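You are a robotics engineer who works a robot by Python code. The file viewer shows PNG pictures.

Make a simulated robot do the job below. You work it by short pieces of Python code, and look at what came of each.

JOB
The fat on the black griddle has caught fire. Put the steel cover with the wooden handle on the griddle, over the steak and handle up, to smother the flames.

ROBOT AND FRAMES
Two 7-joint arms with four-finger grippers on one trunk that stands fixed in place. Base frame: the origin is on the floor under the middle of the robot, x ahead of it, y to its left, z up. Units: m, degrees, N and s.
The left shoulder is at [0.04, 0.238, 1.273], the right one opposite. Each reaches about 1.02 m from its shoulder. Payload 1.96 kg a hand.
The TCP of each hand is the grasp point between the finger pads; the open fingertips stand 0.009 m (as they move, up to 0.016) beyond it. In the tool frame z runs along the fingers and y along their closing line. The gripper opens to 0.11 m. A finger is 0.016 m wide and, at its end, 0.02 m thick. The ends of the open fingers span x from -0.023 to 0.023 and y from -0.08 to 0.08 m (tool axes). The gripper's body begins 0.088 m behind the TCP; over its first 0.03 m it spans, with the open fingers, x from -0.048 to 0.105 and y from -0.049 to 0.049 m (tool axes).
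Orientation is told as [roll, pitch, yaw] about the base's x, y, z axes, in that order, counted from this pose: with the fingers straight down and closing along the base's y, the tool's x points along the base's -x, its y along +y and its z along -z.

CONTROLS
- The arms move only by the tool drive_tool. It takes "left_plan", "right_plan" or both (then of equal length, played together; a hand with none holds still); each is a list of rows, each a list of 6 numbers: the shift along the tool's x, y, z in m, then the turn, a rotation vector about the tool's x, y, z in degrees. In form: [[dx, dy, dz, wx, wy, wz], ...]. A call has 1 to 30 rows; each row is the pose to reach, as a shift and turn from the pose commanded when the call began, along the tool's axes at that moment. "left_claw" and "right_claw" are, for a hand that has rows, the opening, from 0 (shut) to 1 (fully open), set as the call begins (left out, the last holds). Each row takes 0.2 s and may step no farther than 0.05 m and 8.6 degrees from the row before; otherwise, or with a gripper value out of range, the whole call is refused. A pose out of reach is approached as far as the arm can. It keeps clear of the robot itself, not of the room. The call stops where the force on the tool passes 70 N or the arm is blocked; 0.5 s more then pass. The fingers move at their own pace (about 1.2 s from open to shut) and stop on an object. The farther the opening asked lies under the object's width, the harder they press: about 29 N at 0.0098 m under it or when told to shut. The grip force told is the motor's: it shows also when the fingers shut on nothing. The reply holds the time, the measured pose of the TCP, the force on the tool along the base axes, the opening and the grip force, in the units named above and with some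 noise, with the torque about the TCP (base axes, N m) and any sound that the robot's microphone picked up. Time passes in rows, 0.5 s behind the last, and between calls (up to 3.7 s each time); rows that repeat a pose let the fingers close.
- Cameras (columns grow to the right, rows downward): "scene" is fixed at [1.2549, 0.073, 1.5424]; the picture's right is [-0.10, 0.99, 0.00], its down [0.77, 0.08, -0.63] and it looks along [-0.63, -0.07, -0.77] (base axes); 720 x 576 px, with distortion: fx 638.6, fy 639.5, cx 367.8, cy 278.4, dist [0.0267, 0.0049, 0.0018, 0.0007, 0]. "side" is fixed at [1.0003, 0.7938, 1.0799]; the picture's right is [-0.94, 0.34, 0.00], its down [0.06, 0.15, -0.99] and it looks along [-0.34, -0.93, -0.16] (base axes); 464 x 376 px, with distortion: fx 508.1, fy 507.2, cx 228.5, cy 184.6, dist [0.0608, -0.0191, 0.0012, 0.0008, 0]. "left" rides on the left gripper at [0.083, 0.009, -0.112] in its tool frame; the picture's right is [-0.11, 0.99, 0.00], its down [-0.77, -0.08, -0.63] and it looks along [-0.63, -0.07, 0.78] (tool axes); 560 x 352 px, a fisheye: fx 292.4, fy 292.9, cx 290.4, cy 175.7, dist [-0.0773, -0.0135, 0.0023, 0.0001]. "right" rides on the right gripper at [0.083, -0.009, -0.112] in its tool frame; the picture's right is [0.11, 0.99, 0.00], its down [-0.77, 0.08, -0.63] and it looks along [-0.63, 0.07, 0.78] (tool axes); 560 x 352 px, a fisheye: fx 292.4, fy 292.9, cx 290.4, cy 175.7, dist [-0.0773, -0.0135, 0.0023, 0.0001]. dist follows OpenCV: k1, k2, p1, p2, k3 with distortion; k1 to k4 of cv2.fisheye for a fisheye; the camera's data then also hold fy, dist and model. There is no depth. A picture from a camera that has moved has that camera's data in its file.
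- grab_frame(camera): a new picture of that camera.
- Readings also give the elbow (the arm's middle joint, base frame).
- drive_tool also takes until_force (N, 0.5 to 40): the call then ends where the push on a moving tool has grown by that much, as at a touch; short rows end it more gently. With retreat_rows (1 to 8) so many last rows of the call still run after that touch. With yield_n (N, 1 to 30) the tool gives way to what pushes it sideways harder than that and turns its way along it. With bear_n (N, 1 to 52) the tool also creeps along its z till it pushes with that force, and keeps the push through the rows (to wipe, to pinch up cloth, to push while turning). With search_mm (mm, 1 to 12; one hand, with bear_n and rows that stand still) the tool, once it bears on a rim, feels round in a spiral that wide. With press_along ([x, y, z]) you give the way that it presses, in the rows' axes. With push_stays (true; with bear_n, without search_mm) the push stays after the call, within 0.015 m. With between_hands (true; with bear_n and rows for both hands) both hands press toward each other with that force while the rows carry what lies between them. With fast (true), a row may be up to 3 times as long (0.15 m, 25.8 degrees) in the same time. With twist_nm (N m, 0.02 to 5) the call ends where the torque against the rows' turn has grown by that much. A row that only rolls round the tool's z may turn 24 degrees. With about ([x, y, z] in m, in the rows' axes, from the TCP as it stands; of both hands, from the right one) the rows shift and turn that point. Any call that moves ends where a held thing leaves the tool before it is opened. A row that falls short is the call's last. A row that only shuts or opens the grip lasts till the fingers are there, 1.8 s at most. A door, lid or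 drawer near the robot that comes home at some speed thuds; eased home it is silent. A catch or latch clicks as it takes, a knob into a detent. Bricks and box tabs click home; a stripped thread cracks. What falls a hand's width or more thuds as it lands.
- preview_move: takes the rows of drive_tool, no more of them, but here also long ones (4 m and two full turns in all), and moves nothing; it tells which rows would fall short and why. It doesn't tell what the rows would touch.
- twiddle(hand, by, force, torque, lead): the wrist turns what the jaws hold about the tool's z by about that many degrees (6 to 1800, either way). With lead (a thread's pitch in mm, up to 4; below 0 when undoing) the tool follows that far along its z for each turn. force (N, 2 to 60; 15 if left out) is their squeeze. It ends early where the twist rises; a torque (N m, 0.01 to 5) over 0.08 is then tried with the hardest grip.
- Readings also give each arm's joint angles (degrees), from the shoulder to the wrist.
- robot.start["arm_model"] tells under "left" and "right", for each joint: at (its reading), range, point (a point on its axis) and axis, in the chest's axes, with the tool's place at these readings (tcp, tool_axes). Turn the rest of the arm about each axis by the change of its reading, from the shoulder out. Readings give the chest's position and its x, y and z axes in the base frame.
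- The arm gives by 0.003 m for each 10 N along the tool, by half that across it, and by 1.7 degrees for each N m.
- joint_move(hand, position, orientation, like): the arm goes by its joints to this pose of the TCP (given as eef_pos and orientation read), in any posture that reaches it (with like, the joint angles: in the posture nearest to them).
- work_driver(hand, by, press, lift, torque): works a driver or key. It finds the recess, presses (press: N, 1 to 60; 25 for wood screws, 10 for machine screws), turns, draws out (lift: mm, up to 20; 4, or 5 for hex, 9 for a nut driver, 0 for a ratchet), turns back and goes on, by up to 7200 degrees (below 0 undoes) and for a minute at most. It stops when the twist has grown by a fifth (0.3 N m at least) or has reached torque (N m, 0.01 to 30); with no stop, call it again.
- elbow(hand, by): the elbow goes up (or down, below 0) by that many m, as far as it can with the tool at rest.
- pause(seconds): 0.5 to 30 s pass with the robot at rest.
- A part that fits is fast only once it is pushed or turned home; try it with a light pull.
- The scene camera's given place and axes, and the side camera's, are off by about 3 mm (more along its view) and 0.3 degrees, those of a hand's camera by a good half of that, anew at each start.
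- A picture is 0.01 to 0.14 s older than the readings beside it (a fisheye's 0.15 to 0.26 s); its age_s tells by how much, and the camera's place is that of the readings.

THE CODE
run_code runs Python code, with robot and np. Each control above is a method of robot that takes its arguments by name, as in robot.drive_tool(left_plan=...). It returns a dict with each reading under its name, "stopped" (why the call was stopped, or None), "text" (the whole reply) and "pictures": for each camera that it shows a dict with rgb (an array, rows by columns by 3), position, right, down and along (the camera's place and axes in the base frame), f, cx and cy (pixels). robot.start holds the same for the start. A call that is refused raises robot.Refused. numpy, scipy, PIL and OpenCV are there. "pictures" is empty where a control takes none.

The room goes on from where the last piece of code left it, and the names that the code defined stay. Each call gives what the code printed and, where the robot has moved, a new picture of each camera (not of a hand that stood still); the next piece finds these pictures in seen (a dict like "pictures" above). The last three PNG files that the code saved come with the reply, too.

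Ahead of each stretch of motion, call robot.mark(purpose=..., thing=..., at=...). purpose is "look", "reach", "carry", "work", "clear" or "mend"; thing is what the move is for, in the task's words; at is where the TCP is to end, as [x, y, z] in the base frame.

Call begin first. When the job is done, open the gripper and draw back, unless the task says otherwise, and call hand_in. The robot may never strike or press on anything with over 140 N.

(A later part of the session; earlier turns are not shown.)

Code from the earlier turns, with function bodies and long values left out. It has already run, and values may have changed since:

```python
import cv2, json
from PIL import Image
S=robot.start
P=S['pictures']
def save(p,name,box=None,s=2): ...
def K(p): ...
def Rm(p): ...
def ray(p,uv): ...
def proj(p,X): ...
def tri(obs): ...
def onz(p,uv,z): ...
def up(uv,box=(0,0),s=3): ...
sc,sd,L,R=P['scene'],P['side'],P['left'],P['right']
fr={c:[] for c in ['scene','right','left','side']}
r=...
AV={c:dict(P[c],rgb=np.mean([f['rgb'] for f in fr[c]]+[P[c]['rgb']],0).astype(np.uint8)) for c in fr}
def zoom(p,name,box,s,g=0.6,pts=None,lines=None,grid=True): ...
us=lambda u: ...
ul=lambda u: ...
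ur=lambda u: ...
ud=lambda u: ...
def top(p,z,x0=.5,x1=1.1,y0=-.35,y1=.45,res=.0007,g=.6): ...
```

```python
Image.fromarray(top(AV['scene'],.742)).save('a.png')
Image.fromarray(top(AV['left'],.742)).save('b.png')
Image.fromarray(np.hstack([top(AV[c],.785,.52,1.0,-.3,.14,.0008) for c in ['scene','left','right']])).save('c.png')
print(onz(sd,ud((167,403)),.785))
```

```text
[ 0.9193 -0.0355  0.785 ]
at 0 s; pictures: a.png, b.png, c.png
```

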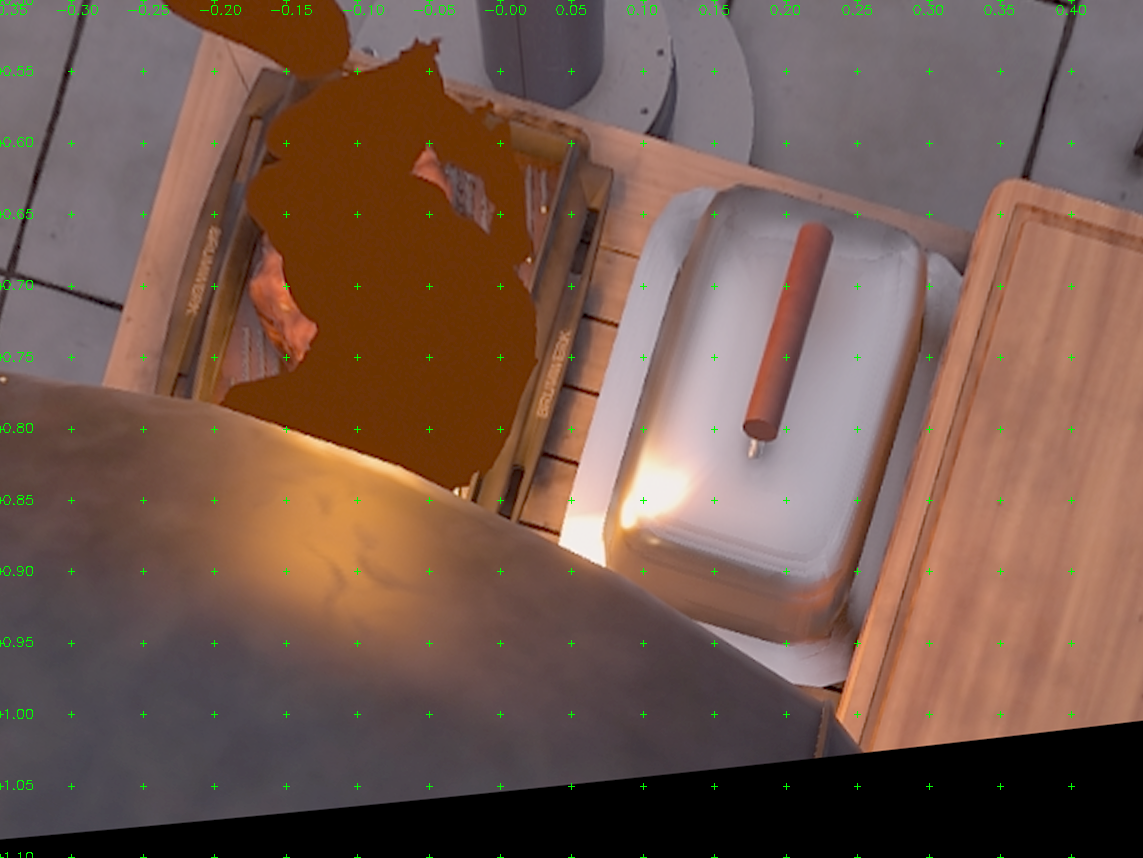

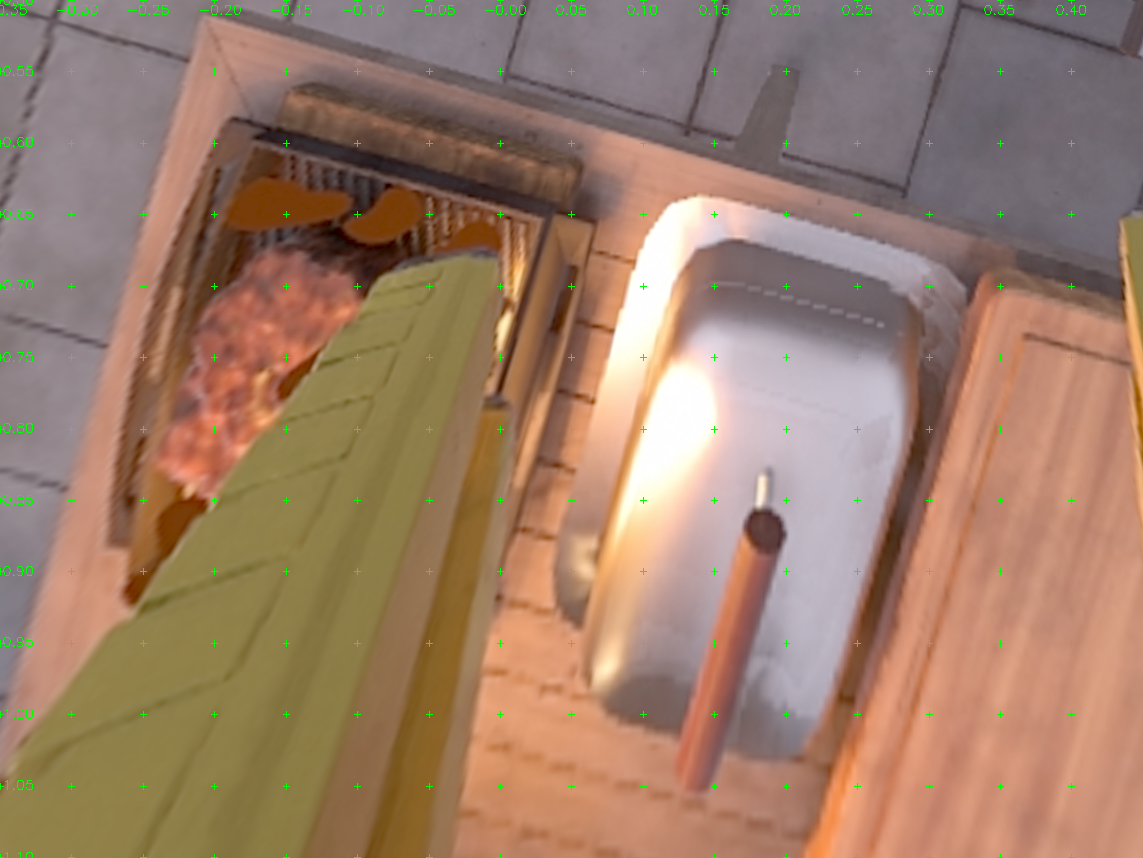

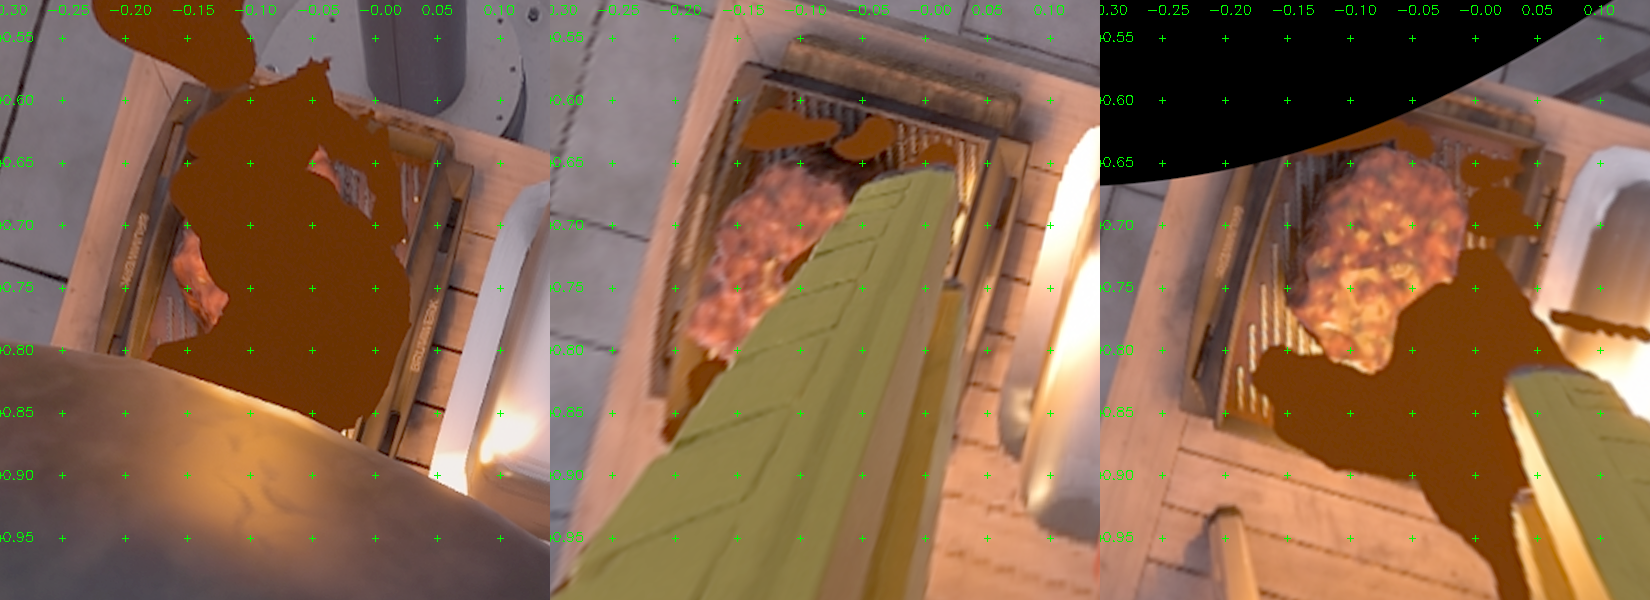

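```python
zoom(AV['scene'],'a.png',(480,280,720,576),4)
zoom(AV['left'],'b.png',(260,90,520,320),5)
zoom(AV['side'],'c.png',(0,80,420,376),3)
```

```text
at 0 s; pictures: a.png, b.png, c.png
```

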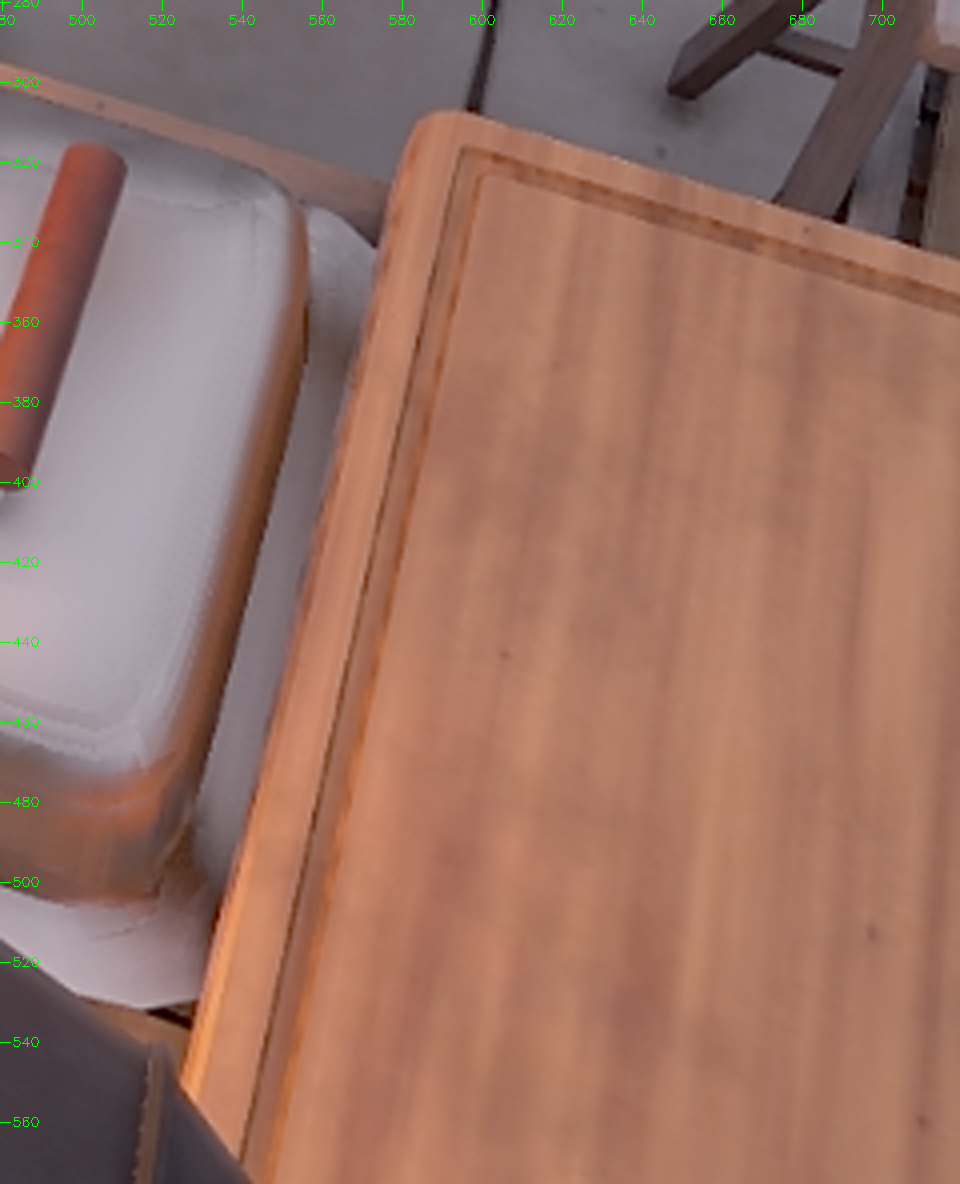

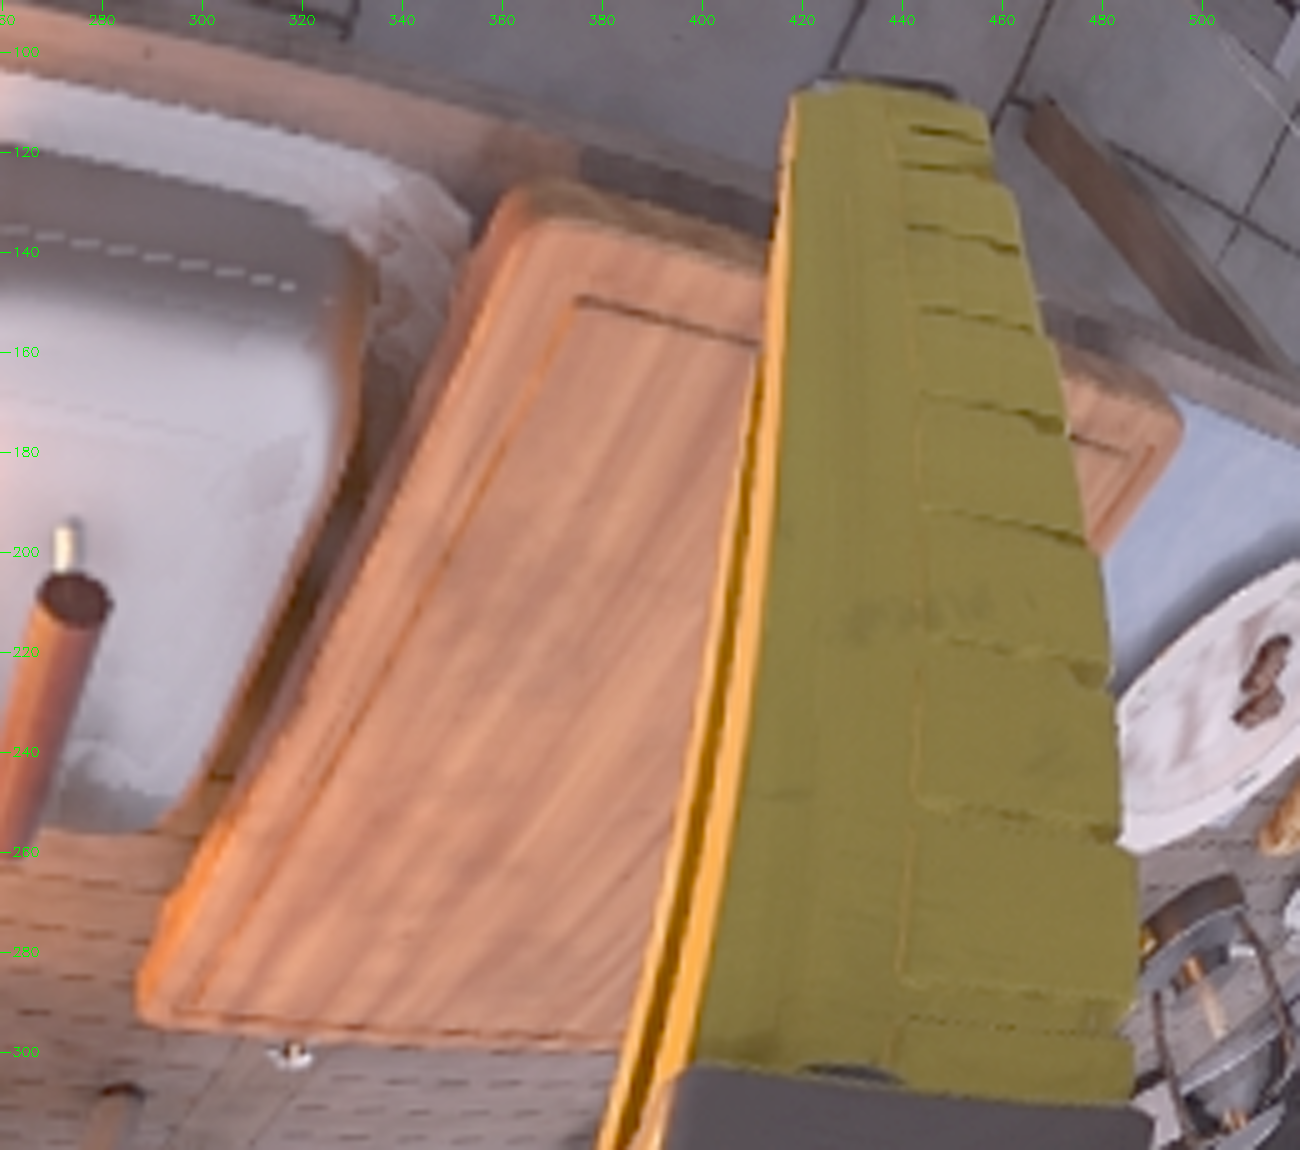

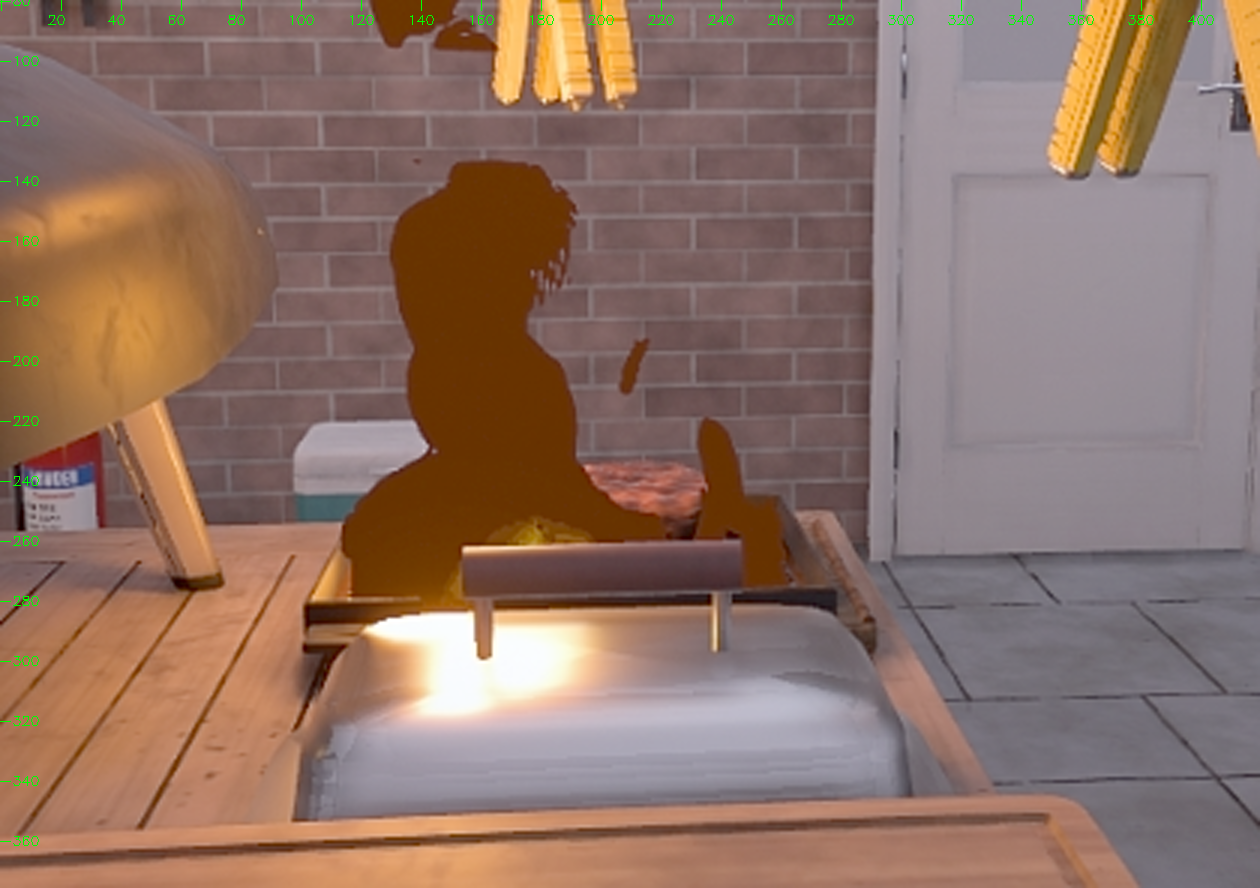

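```python
a4=lambda u:up(u,(480,280),4); b5=lambda u:up(u,(260,90),5); c3=lambda u:up(u,(0,80),3)
th=np.radians(-14.7); eu=np.array([np.cos(th),np.sin(th),0]); ev=np.array([-np.sin(th),np.cos(th),0]); ez=np.array([0,0,1.])
T=np.stack([eu,ev,ez]); uvz=lambda X:np.array(X)@T.T; xyz=lambda U:np.array(U)@T
X,e=tri([(sc,a4((482,175))),(L,b5((580,306)))]);print('groove inner',X,uvz(X),e)
X,e=tri([(sc,a4((462,147))),(sd,c3((1050,814)))]);print('groove outer',X,uvz(X),e)
zb=X[2]
print('board top edge scene',uvz(onz(sc,[a4(u) for u in [(405,190),(320,560),(240,900),(200,1100)]],zb)))
print('board top edge left',uvz(onz(L,[b5(u) for u in [(515,245),(380,540),(230,860)]],zb)))
print('board top edge side',uvz(onz(sd,[c3(u) for u in [(10,833),(500,813),(1000,795)]],zb)))
for z in (.742,.76,.78):
    print(z,'sil scene',uvz(onz(sc,[a4(u) for u in [(378,245),(305,570),(215,930)]],z))[:,1],'left',uvz(onz(L,[b5(u) for u in [(480,235),(385,460),(290,660)]],z))[:,1])
X,e=tri([(sc,a4((101,105))),(L,b5((148,52)))]);print('table speck',X,uvz(X),e)
def topu(p,z,u0=.48,u1=1.0,v0=-.06,v1=.56,res=.0005,g=.6):
    xs=np.arange(u0,u1,res);ys=np.arange(v0,v1,res)
    Y,X=np.meshgrid(ys,xs);u=proj(p,xyz(np.c_[X.ravel(),Y.ravel(),np.full(X.size,z)])).astype(np.float32)
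    im=cv2.remap(p['rgb'],u[:,0].reshape(X.shape),u[:,1].reshape(X.shape),cv2.INTER_CUBIC)
    im=np.ascontiguousarray((255*(im/255.)**g).astype(np.uint8))
    for x in np.arange(np.ceil(u0*20)/20,u1,.05):
        for y in np.arange(np.ceil(v0*20)/20,v1,.05):
            cv2.drawMarker(im,(int(round((y-v0)/res)),int(round((x-u0)/res))),(0,255,0),0,6)
        cv2.putText(im,'%.2f'%x,(2,int((x-u0)/res)+4),0,.45,(0,255,0),1)
    for y in np.arange(np.ceil(v0*20)/20,v1,.05): cv2.putText(im,'%.2f'%y,(int((y-v0)/res)-16,14),0,.45,(0,255,0),1)
    return im
Image.fromarray(topu(AV['scene'],.745)).save('a.png')
Image.fromarray(topu(AV['left'],.745)).save('b.png')
zoom(AV['right'],'c.png',(170,100,560,352),4)
```

```text
groove inner [0.6977 0.3474 0.7993] [0.5867 0.5131 0.7993] [array([ 1. , -0.1]), array([-0.9, -0.2])]
groove outer [0.6893 0.3392 0.8028] [0.5806 0.503  0.8028] [array([-0. ,  0.1]), array([ 0.1, -0.1])]
board top edge scene [[0.6063 0.487  0.8028]
 [0.7589 0.4836 0.8028]
 [0.8744 0.4802 0.8028]
 [0.9327 0.4802 0.8028]]
board top edge left [[0.5698 0.486  0.8028]
 [0.6858 0.4829 0.8028]
 [0.8738 0.4819 0.8028]]
board top edge side [[0.96   0.4787 0.8028]
 [0.7844 0.4841 0.8028]
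 [0.595  0.4874 0.8028]]
0.742 sil scene [0.4895 0.4873 0.4823] left [0.4987 0.4973 0.4933]
0.76 sil scene [0.4873 0.4851 0.4802] left [0.4917 0.4903 0.4865]
0.78 sil scene [0.4847 0.4826 0.4778] left [0.4838 0.4825 0.4789]
table speck [0.6393 0.2235 0.7454] [0.5617 0.3785 0.7454] [array([-0., -0.]), array([ 0.1, -0. ])]
at 0 s; pictures: a.png, b.png, c.png
```

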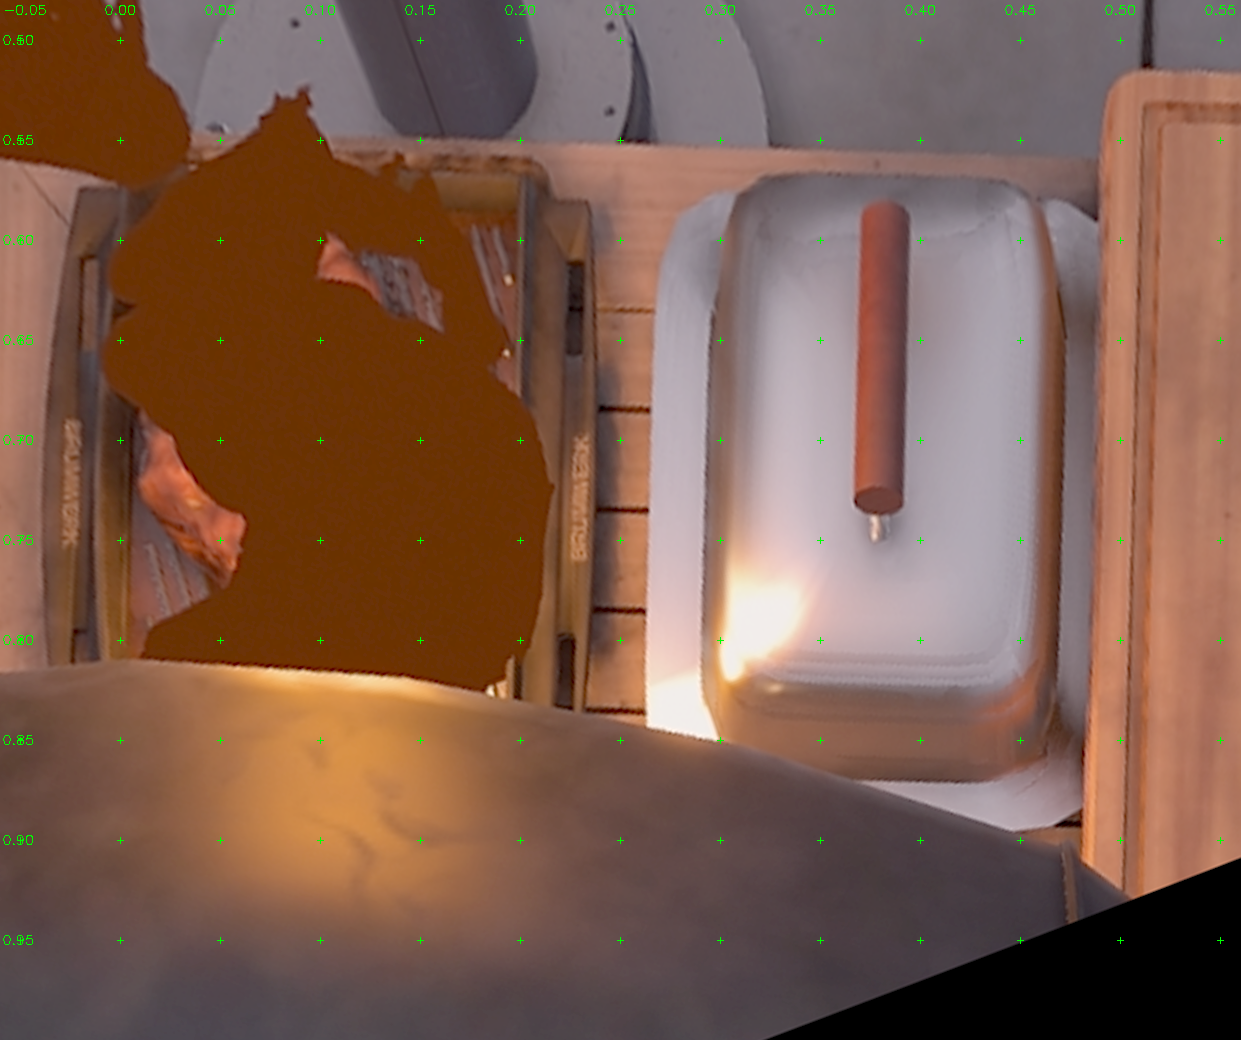

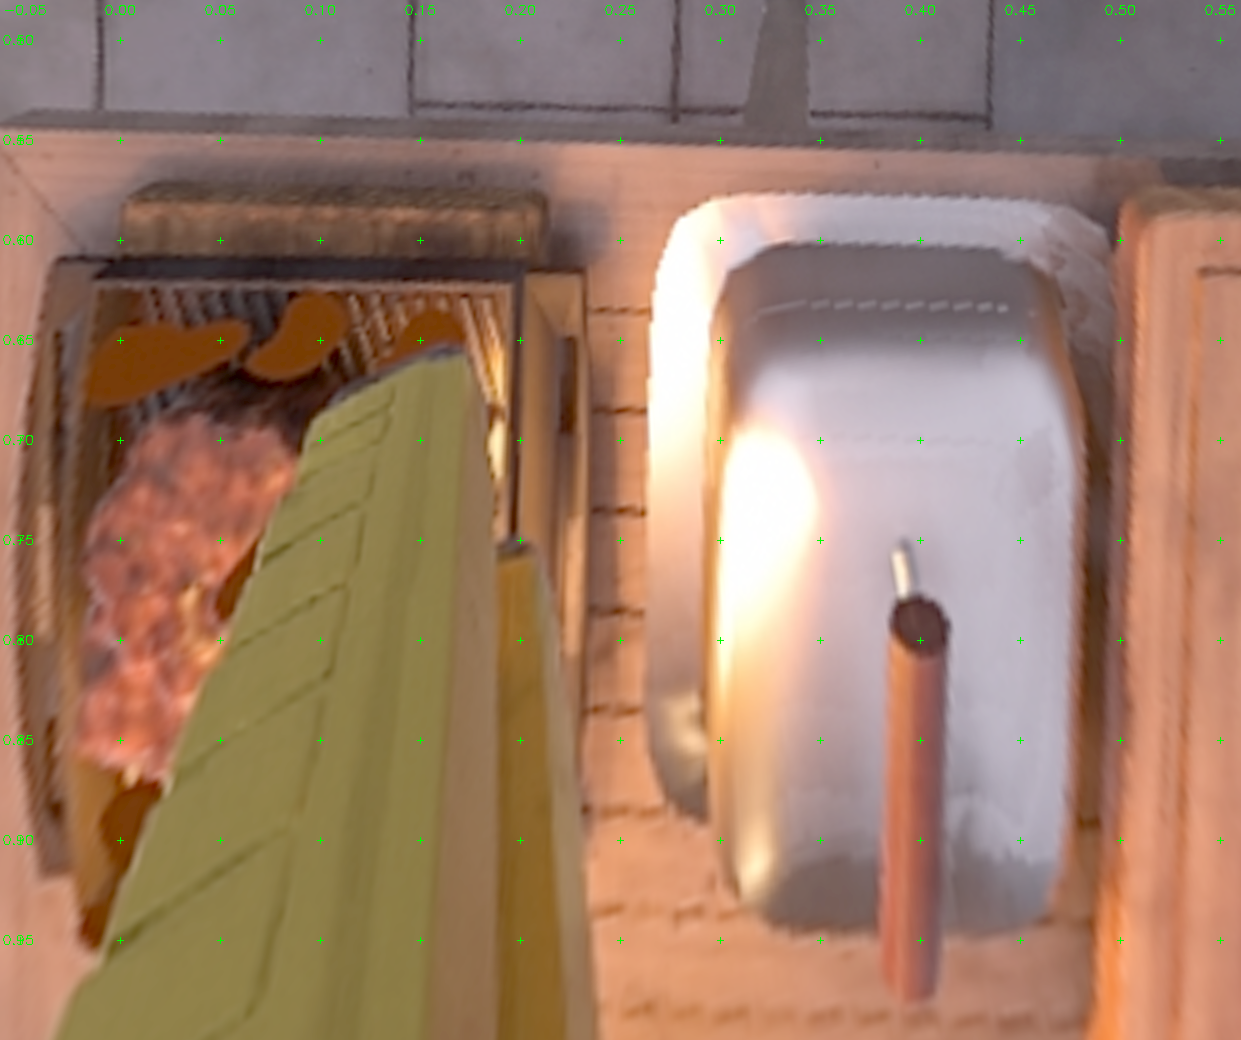

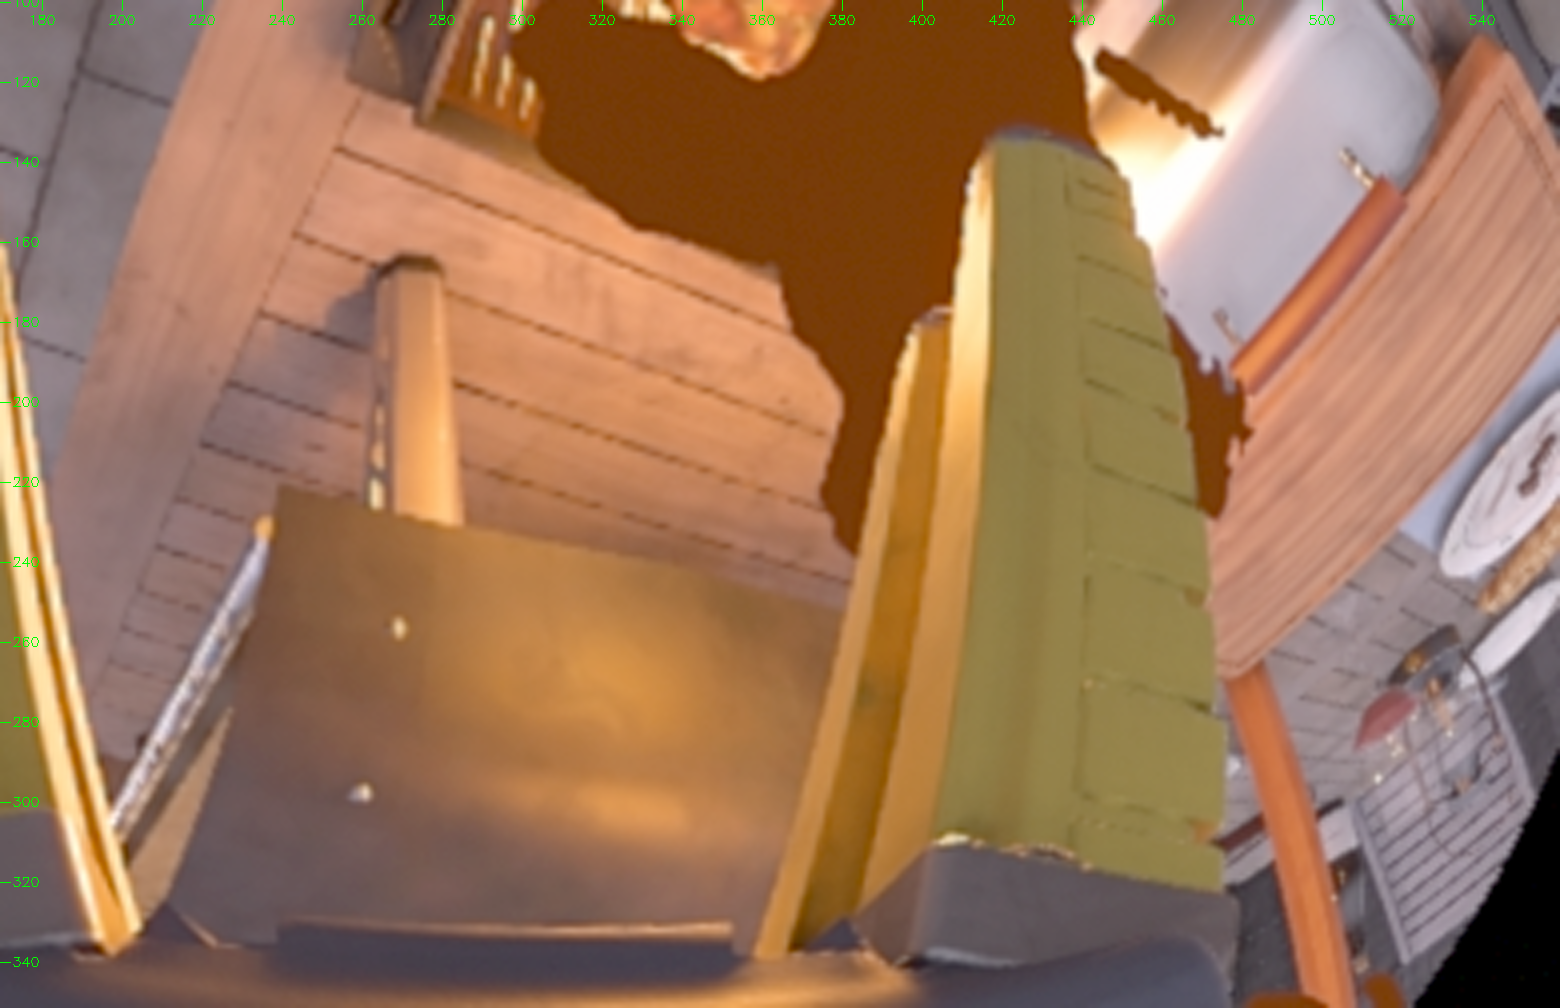

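```python
r4=lambda u:up(u,(170,100),4)
def onv(p,uv,v):
    d=uvz(ray(p,uv));o=uvz(p['position']);return o+d*((v-o[1])/d[...,1])[...,None]
X,e=tri([(R,r4((278,486))),(sd,c3((277,285)))]);print('oven corner',uvz(X),e)
X,e=tri([(R,r4((399,627))),(sd,c3((260,231))),(sc,np.array([120,343.]))]);print('oven speck',uvz(X),e)
X,e=tri([(R,r4((410,260))),(sd,c3((221,582)))]);print('oven foot',uvz(X),e)
for z in (.9,.92,.94): print(z,uvz(onz(R,[r4(u) for u in [(278,486),(470,527),(700,570),(840,607)]],z)))
for z in (.95,.98): print(z,uvz(onz(sc,[(85,335),(165,350),(250,378),(330,415),(400,457),(500,527)],z)))
for v in (.05,.1,.15): print('steak top',onv(sd,[c3((620,461)),c3((680,464))],v))
X,e=tri([(R,ur((432,400))),(sc,us((482,655)))]);print('steak pt?',uvz(X),e)
for n,X in dict(NL=(.6349,.0516,.7856),NR=(.586,-.1362,.7813),FR=(.8651,-.2043,.7862),h1=(.8706,.1651,.8623),h0=(.7543,.1974,.8592),p1=(.8628,.1685,.823),p0=(.7615,.1956,.8218)).items(): print(n,uvz(X))
Image.fromarray(np.hstack([topu(AV[c],.785,.55,.95,-.05,.28,.0006) for c in ['scene','left','right']])).save('a.png')
Image.fromarray(np.hstack([topu(AV[c],.815,.55,.95,-.05,.28,.0006) for c in ['scene','left','right']])).save('b.png')
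```

```text
oven corner [0.94   0.0006 0.9334] [array([ 0. , -0.1]), array([-0., -0.])]
oven speck [0.9396 0.0308 0.9788] [array([-9.9,  0.8]), array([ 2.1, -3.3]), array([12.3,  6.6])]
oven foot [0.9747 0.0499 0.7475] [array([ 0.1, -0.2]), array([-0.2, -0.1])]
0.9 [[0.9775 0.0081 0.9   ]
 [0.9685 0.0783 0.9   ]
 [0.9572 0.1701 0.9   ]
 [0.9577 0.2416 0.9   ]]
0.92 [[0.9551 0.0036 0.92  ]
 [0.9468 0.0687 0.92  ]
 [0.9363 0.1538 0.92  ]
 [0.9367 0.22   0.92  ]]
0.94 [[ 0.9327 -0.0008  0.94  ]
 [ 0.925   0.0591  0.94  ]
 [ 0.9154  0.1375  0.94  ]
 [ 0.9157  0.1985  0.94  ]]
0.95 [[ 0.9283 -0.0475  0.95  ]
 [ 0.9145  0.0462  0.95  ]
 [ 0.9134  0.1495  0.95  ]
 [ 0.9233  0.2457  0.95  ]
 [ 0.9405  0.3267  0.95  ]
 [ 0.9711  0.4325  0.95  ]]
0.98 [[ 0.9418 -0.0254  0.98  ]
 [ 0.9287  0.0636  0.98  ]
 [ 0.9277  0.1616  0.98  ]
 [ 0.9371  0.2529  0.98  ]
 [ 0.9534  0.3299  0.98  ]
 [ 0.9824  0.4303  0.98  ]]
steak top [[0.7169 0.05   0.8205]
 [0.6773 0.05   0.8174]]
steak top [[0.7194 0.1    0.8338]
 [0.6819 0.1    0.8309]]
steak top [[0.7219 0.15   0.8472]
 [0.6865 0.15   0.8444]]
steak pt? [0.7829 0.0593 0.7633] [array([ 1.7, -0.3]), array([-1.7,  0.5])]
NL [0.601  0.211  0.7856]
NR [0.6014 0.017  0.7813]
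FR [0.8886 0.0219 0.7862]
h1 [0.8002 0.3806 0.8623]
h0 [0.6795 0.3823 0.8592]
p1 [0.7918 0.3819 0.823 ]
p0 [0.6869 0.3824 0.8218]
at 0 s; pictures: a.png, b.png
```

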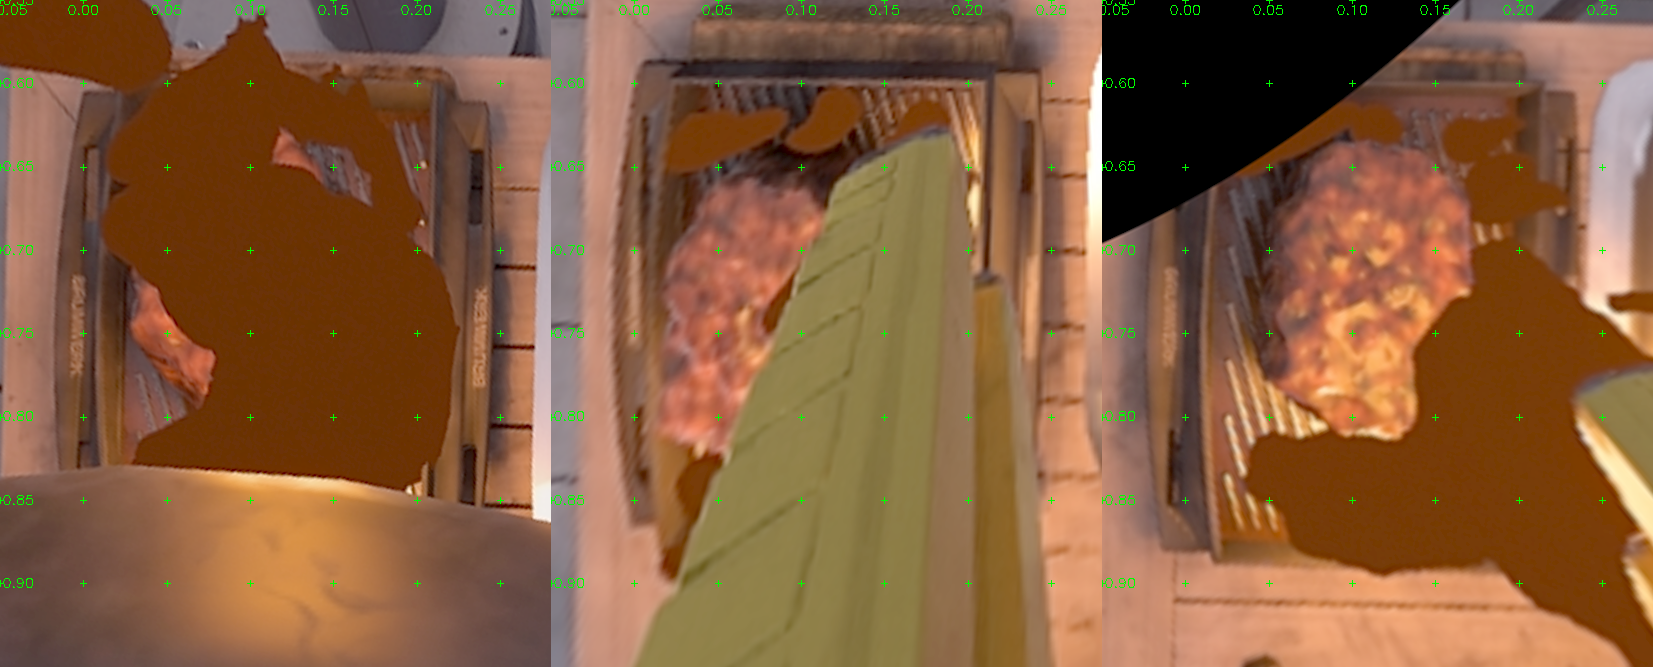

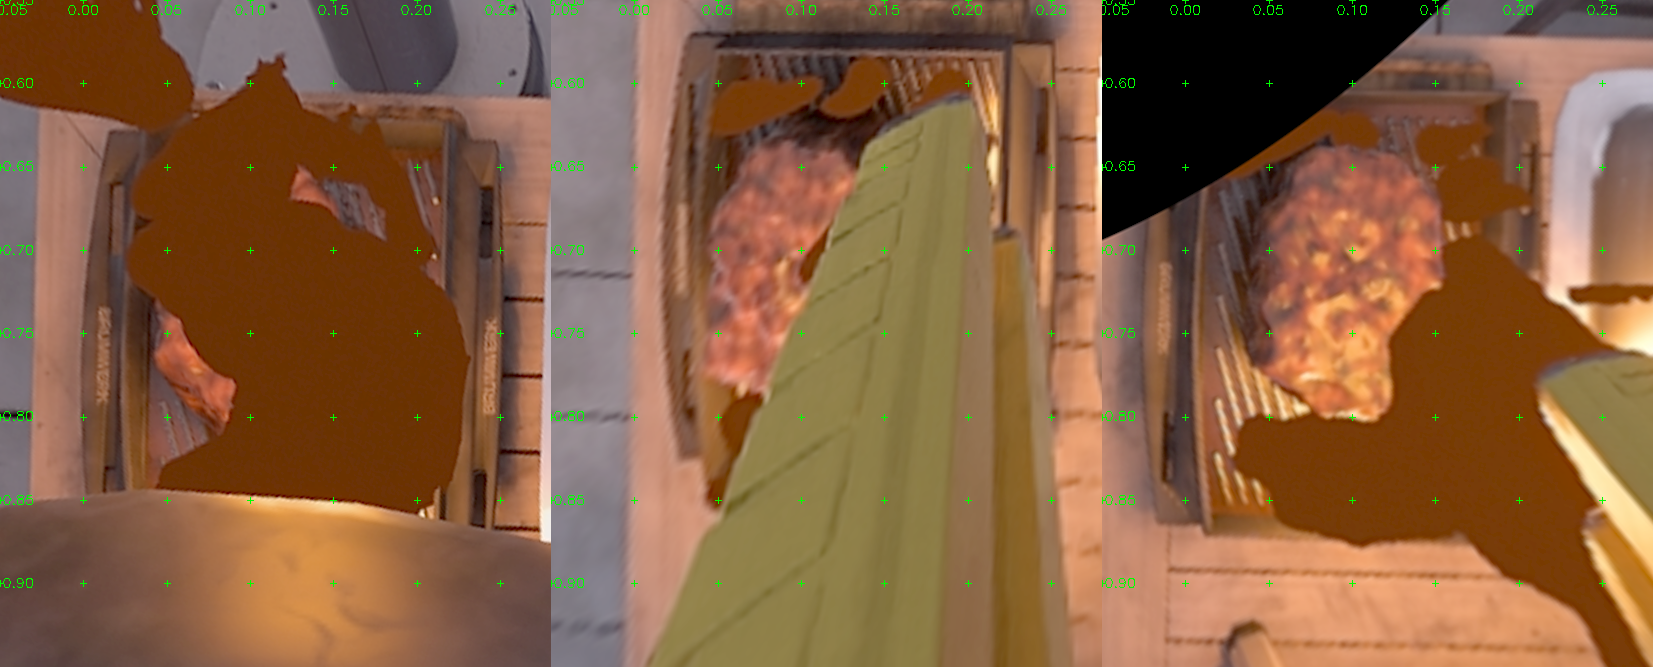

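```python
from scipy.spatial.transform import Rotation as Ro, Slerp
from scipy.interpolate import PchipInterpolator as Pch
R0=np.diag([-1.,1,-1])
def ori(r): return Ro.from_euler('xyz',r,degrees=True).as_matrix()@R0
def rows(p0,Rc,poses): return [list(map(float,np.r_[Rc.T@(p-p0),np.degrees(Ro.from_matrix(Rc.T@Rr).as_rotvec())])) for p,Rr in poses]
cur={h:(np.array(S[h+'_eef_pos']),ori(S[h+'_orientation'])) for h in ('left','right')}
for lean in (10,15,20,25):
    Rg=ori([0,-lean,-15.2])
    ps=[(xyz((.7395,.3815,.854)),Rg),(xyz((.737,.34,.96)),Rg),(xyz((.7435,.1145,.96)),Rg),(xyz((.7435,.1145,.885)),Rg)]
    sh=np.array([.04,.238,1.273])
    print(lean,[round(np.linalg.norm(p-Rg[:,2]*.228-sh),3) for p,_ in ps],robot.preview_move(left_plan=rows(*cur['left'],ps))['text'])
print(robot.preview_move(right_plan=rows(*cur['right'],[(np.array([.60,-.36,1.08]),cur['right'][1])]))['text'])
```

```text
10 [np.float64(0.761), np.float64(0.731), np.float64(0.742), np.float64(0.754)] every row is in reach
15 [np.float64(0.743), np.float64(0.713), np.float64(0.723), np.float64(0.737)] every row is in reach
20 [np.float64(0.727), np.float64(0.695), np.float64(0.705), np.float64(0.72)] every row is in reach
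25 [np.float64(0.712), np.float64(0.678), np.float64(0.689), np.float64(0.704)] every row is in reach
every row is in reach
at 0 s; pictures: scene, side
```

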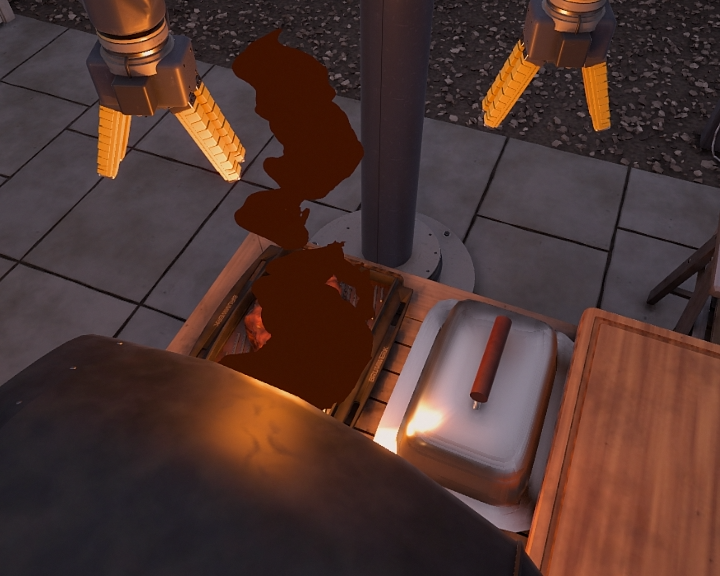

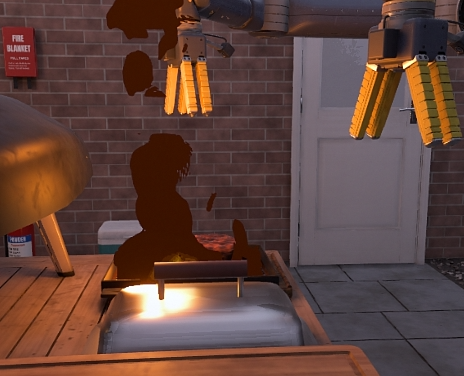

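```python
def ease(n):
    t=np.arange(1,n+1)/n; return t*t*(3-2*t)
def bez(pts,s):
    pts=[np.array(p,float) for p in pts]
    while len(pts)>1: pts=[a*(1-s)+b*s for a,b in zip(pts,pts[1:])]
    return pts[0]
def path(h,pts,Rend,n):
    sl=Slerp([0,1],Ro.from_matrix([cur[h][1],Rend]))
    return [(bez([cur[h][0]]+pts,s),sl(s).as_matrix()) for s in ease(n)]
Rg=ori([0,-15,-15.2]); G=xyz((.7395,.3815,.854)); pre=G-Rg[:,2]*.06
pl=path('left',[pre-Rg[:,2]*.10,pre],Rg,11)
pr=path('right',[np.array([.60,-.36,1.08])],cur['right'][1],11)
robot.mark(purpose='reach',thing='wooden handle of the steel cover',at=list(map(float,G)))
r=robot.drive_tool(left_plan=rows(*cur['left'],pl),right_plan=rows(*cur['right'],pr),left_claw=.55)
cur['left']=pl[-1];cur['right']=pr[-1]
print(pre,r['text'])
```

```text
[0.7971 0.1854 0.912 ] t: 2.7
left_eef_pos: [0.7976, 0.1838, 0.9119]
left_orientation: [-0.2, -15.0, -14.9]
left_ft_force: [-0.9, 0.6, 0.1]
left_torque: [-0.02, 0.03, -0.03]
left_width: 0.0611
left_gripper_force: 2.6
left_joint angles: [64.4, 18.9, -56.2, 60.0, 83.2, -100.0, 47.4]
left_elbow: [0.4354, 0.3557, 1.1024]
right_eef_pos: [0.5999, -0.3616, 1.0792]
right_orientation: [0.0, 0.0, 3.9]
right_ft_force: [-0.4, 0.8, 0.1]
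right_torque: [0.0, 0.0, 0.02]
right_width: 0.11
right_gripper_force: 0.1
right_joint angles: [95.5, 53.5, -92.9, 97.1, 129.3, -110.9, 75.6]
right_elbow: [0.3265, -0.5749, 1.2973]
left joints allow a turn about the tool's z of: [220.0, -120.0]
right joints allow a turn about the tool's z of: [120.0, -280.0]
chest position: [-0.0005, -0.0003, 1.2721]
chest axes: [[1.0, 0.0, 0.0], [0.0, 1.0, 0.0], [0.0, 0.0, 1.0]]
at 3 s; pictures: scene, right, left, side
```

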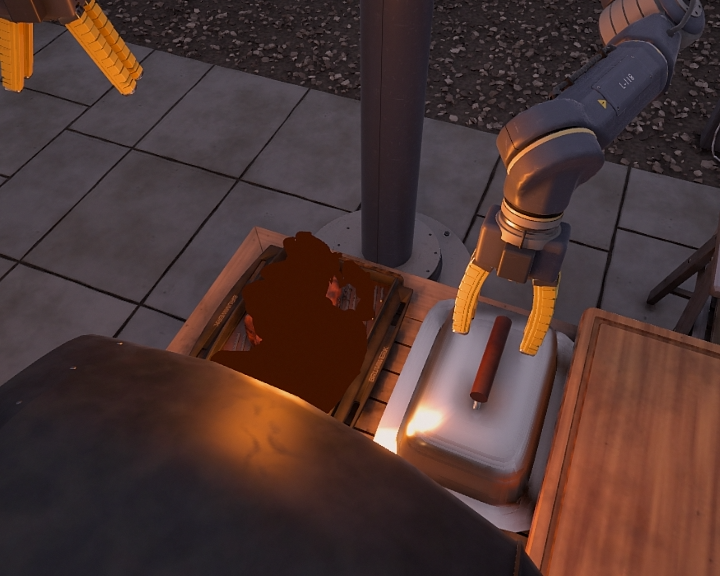

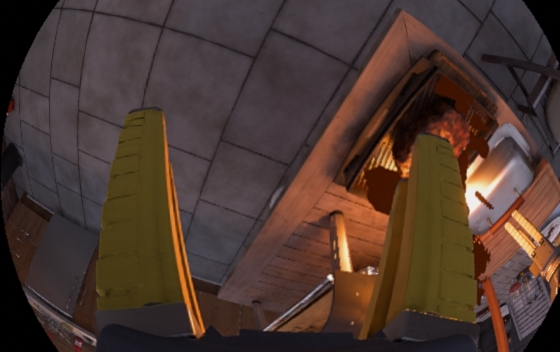

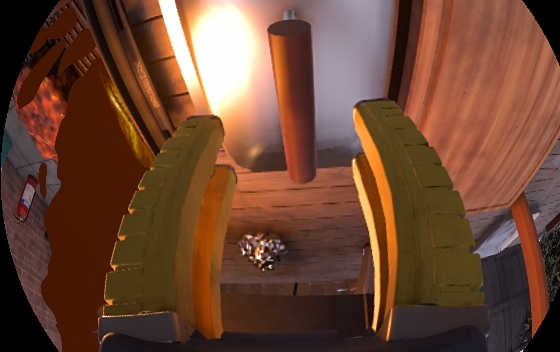

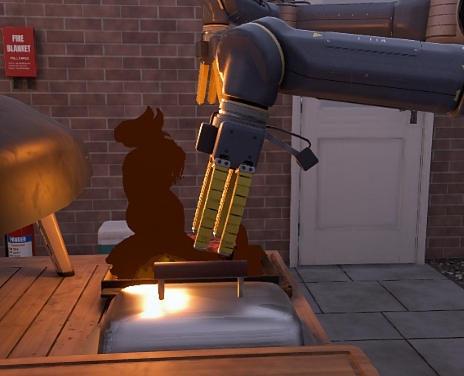

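```python
S1=dict(seen);L1=S1['left']
def circ(u,v,z,r): return xyz([(u,v+r*np.cos(a),z+r*np.sin(a)) for a in np.linspace(0,2*np.pi,25)])
zoom(L1,'a.png',(60,0,520,260),3,lines=[circ(.6795,.3823,.860,.011),circ(.7995,.3807,.860,.011),xyz([(.58,.485,.775),(.95,.478,.775)]),xyz([(.6,.499,.746),(.88,.497,.746)]),xyz([(.6,.265,.746),(.88,.263,.746)])])
Image.fromarray(topu(L1,.746,.65,1.0,.15,.6,.0004,.5)).save('b.png')
X,e=tri([(L,up((824,630))),(sd,ud((748,354))),(L1,np.array([290,28.]))]);print(uvz(X),e)
print(uvz(onz(L1,[(290,28),(295.5,95),(302.5,173)],.860)),uvz(L1['position']))
zoom(S1['right'],'c.png',(320,20,560,260),4)
```

```text
[0.6788 0.3845 0.8593] [array([1. , 1.1]), array([1.7, 1.5]), array([-4.4,  3.3])]
[[0.6767 0.387  0.86  ]
 [0.7222 0.3853 0.86  ]
 [0.8004 0.3835 0.86  ]] [0.6143 0.3904 0.9981]
at 3 s; pictures: a.png, b.png, c.png
```

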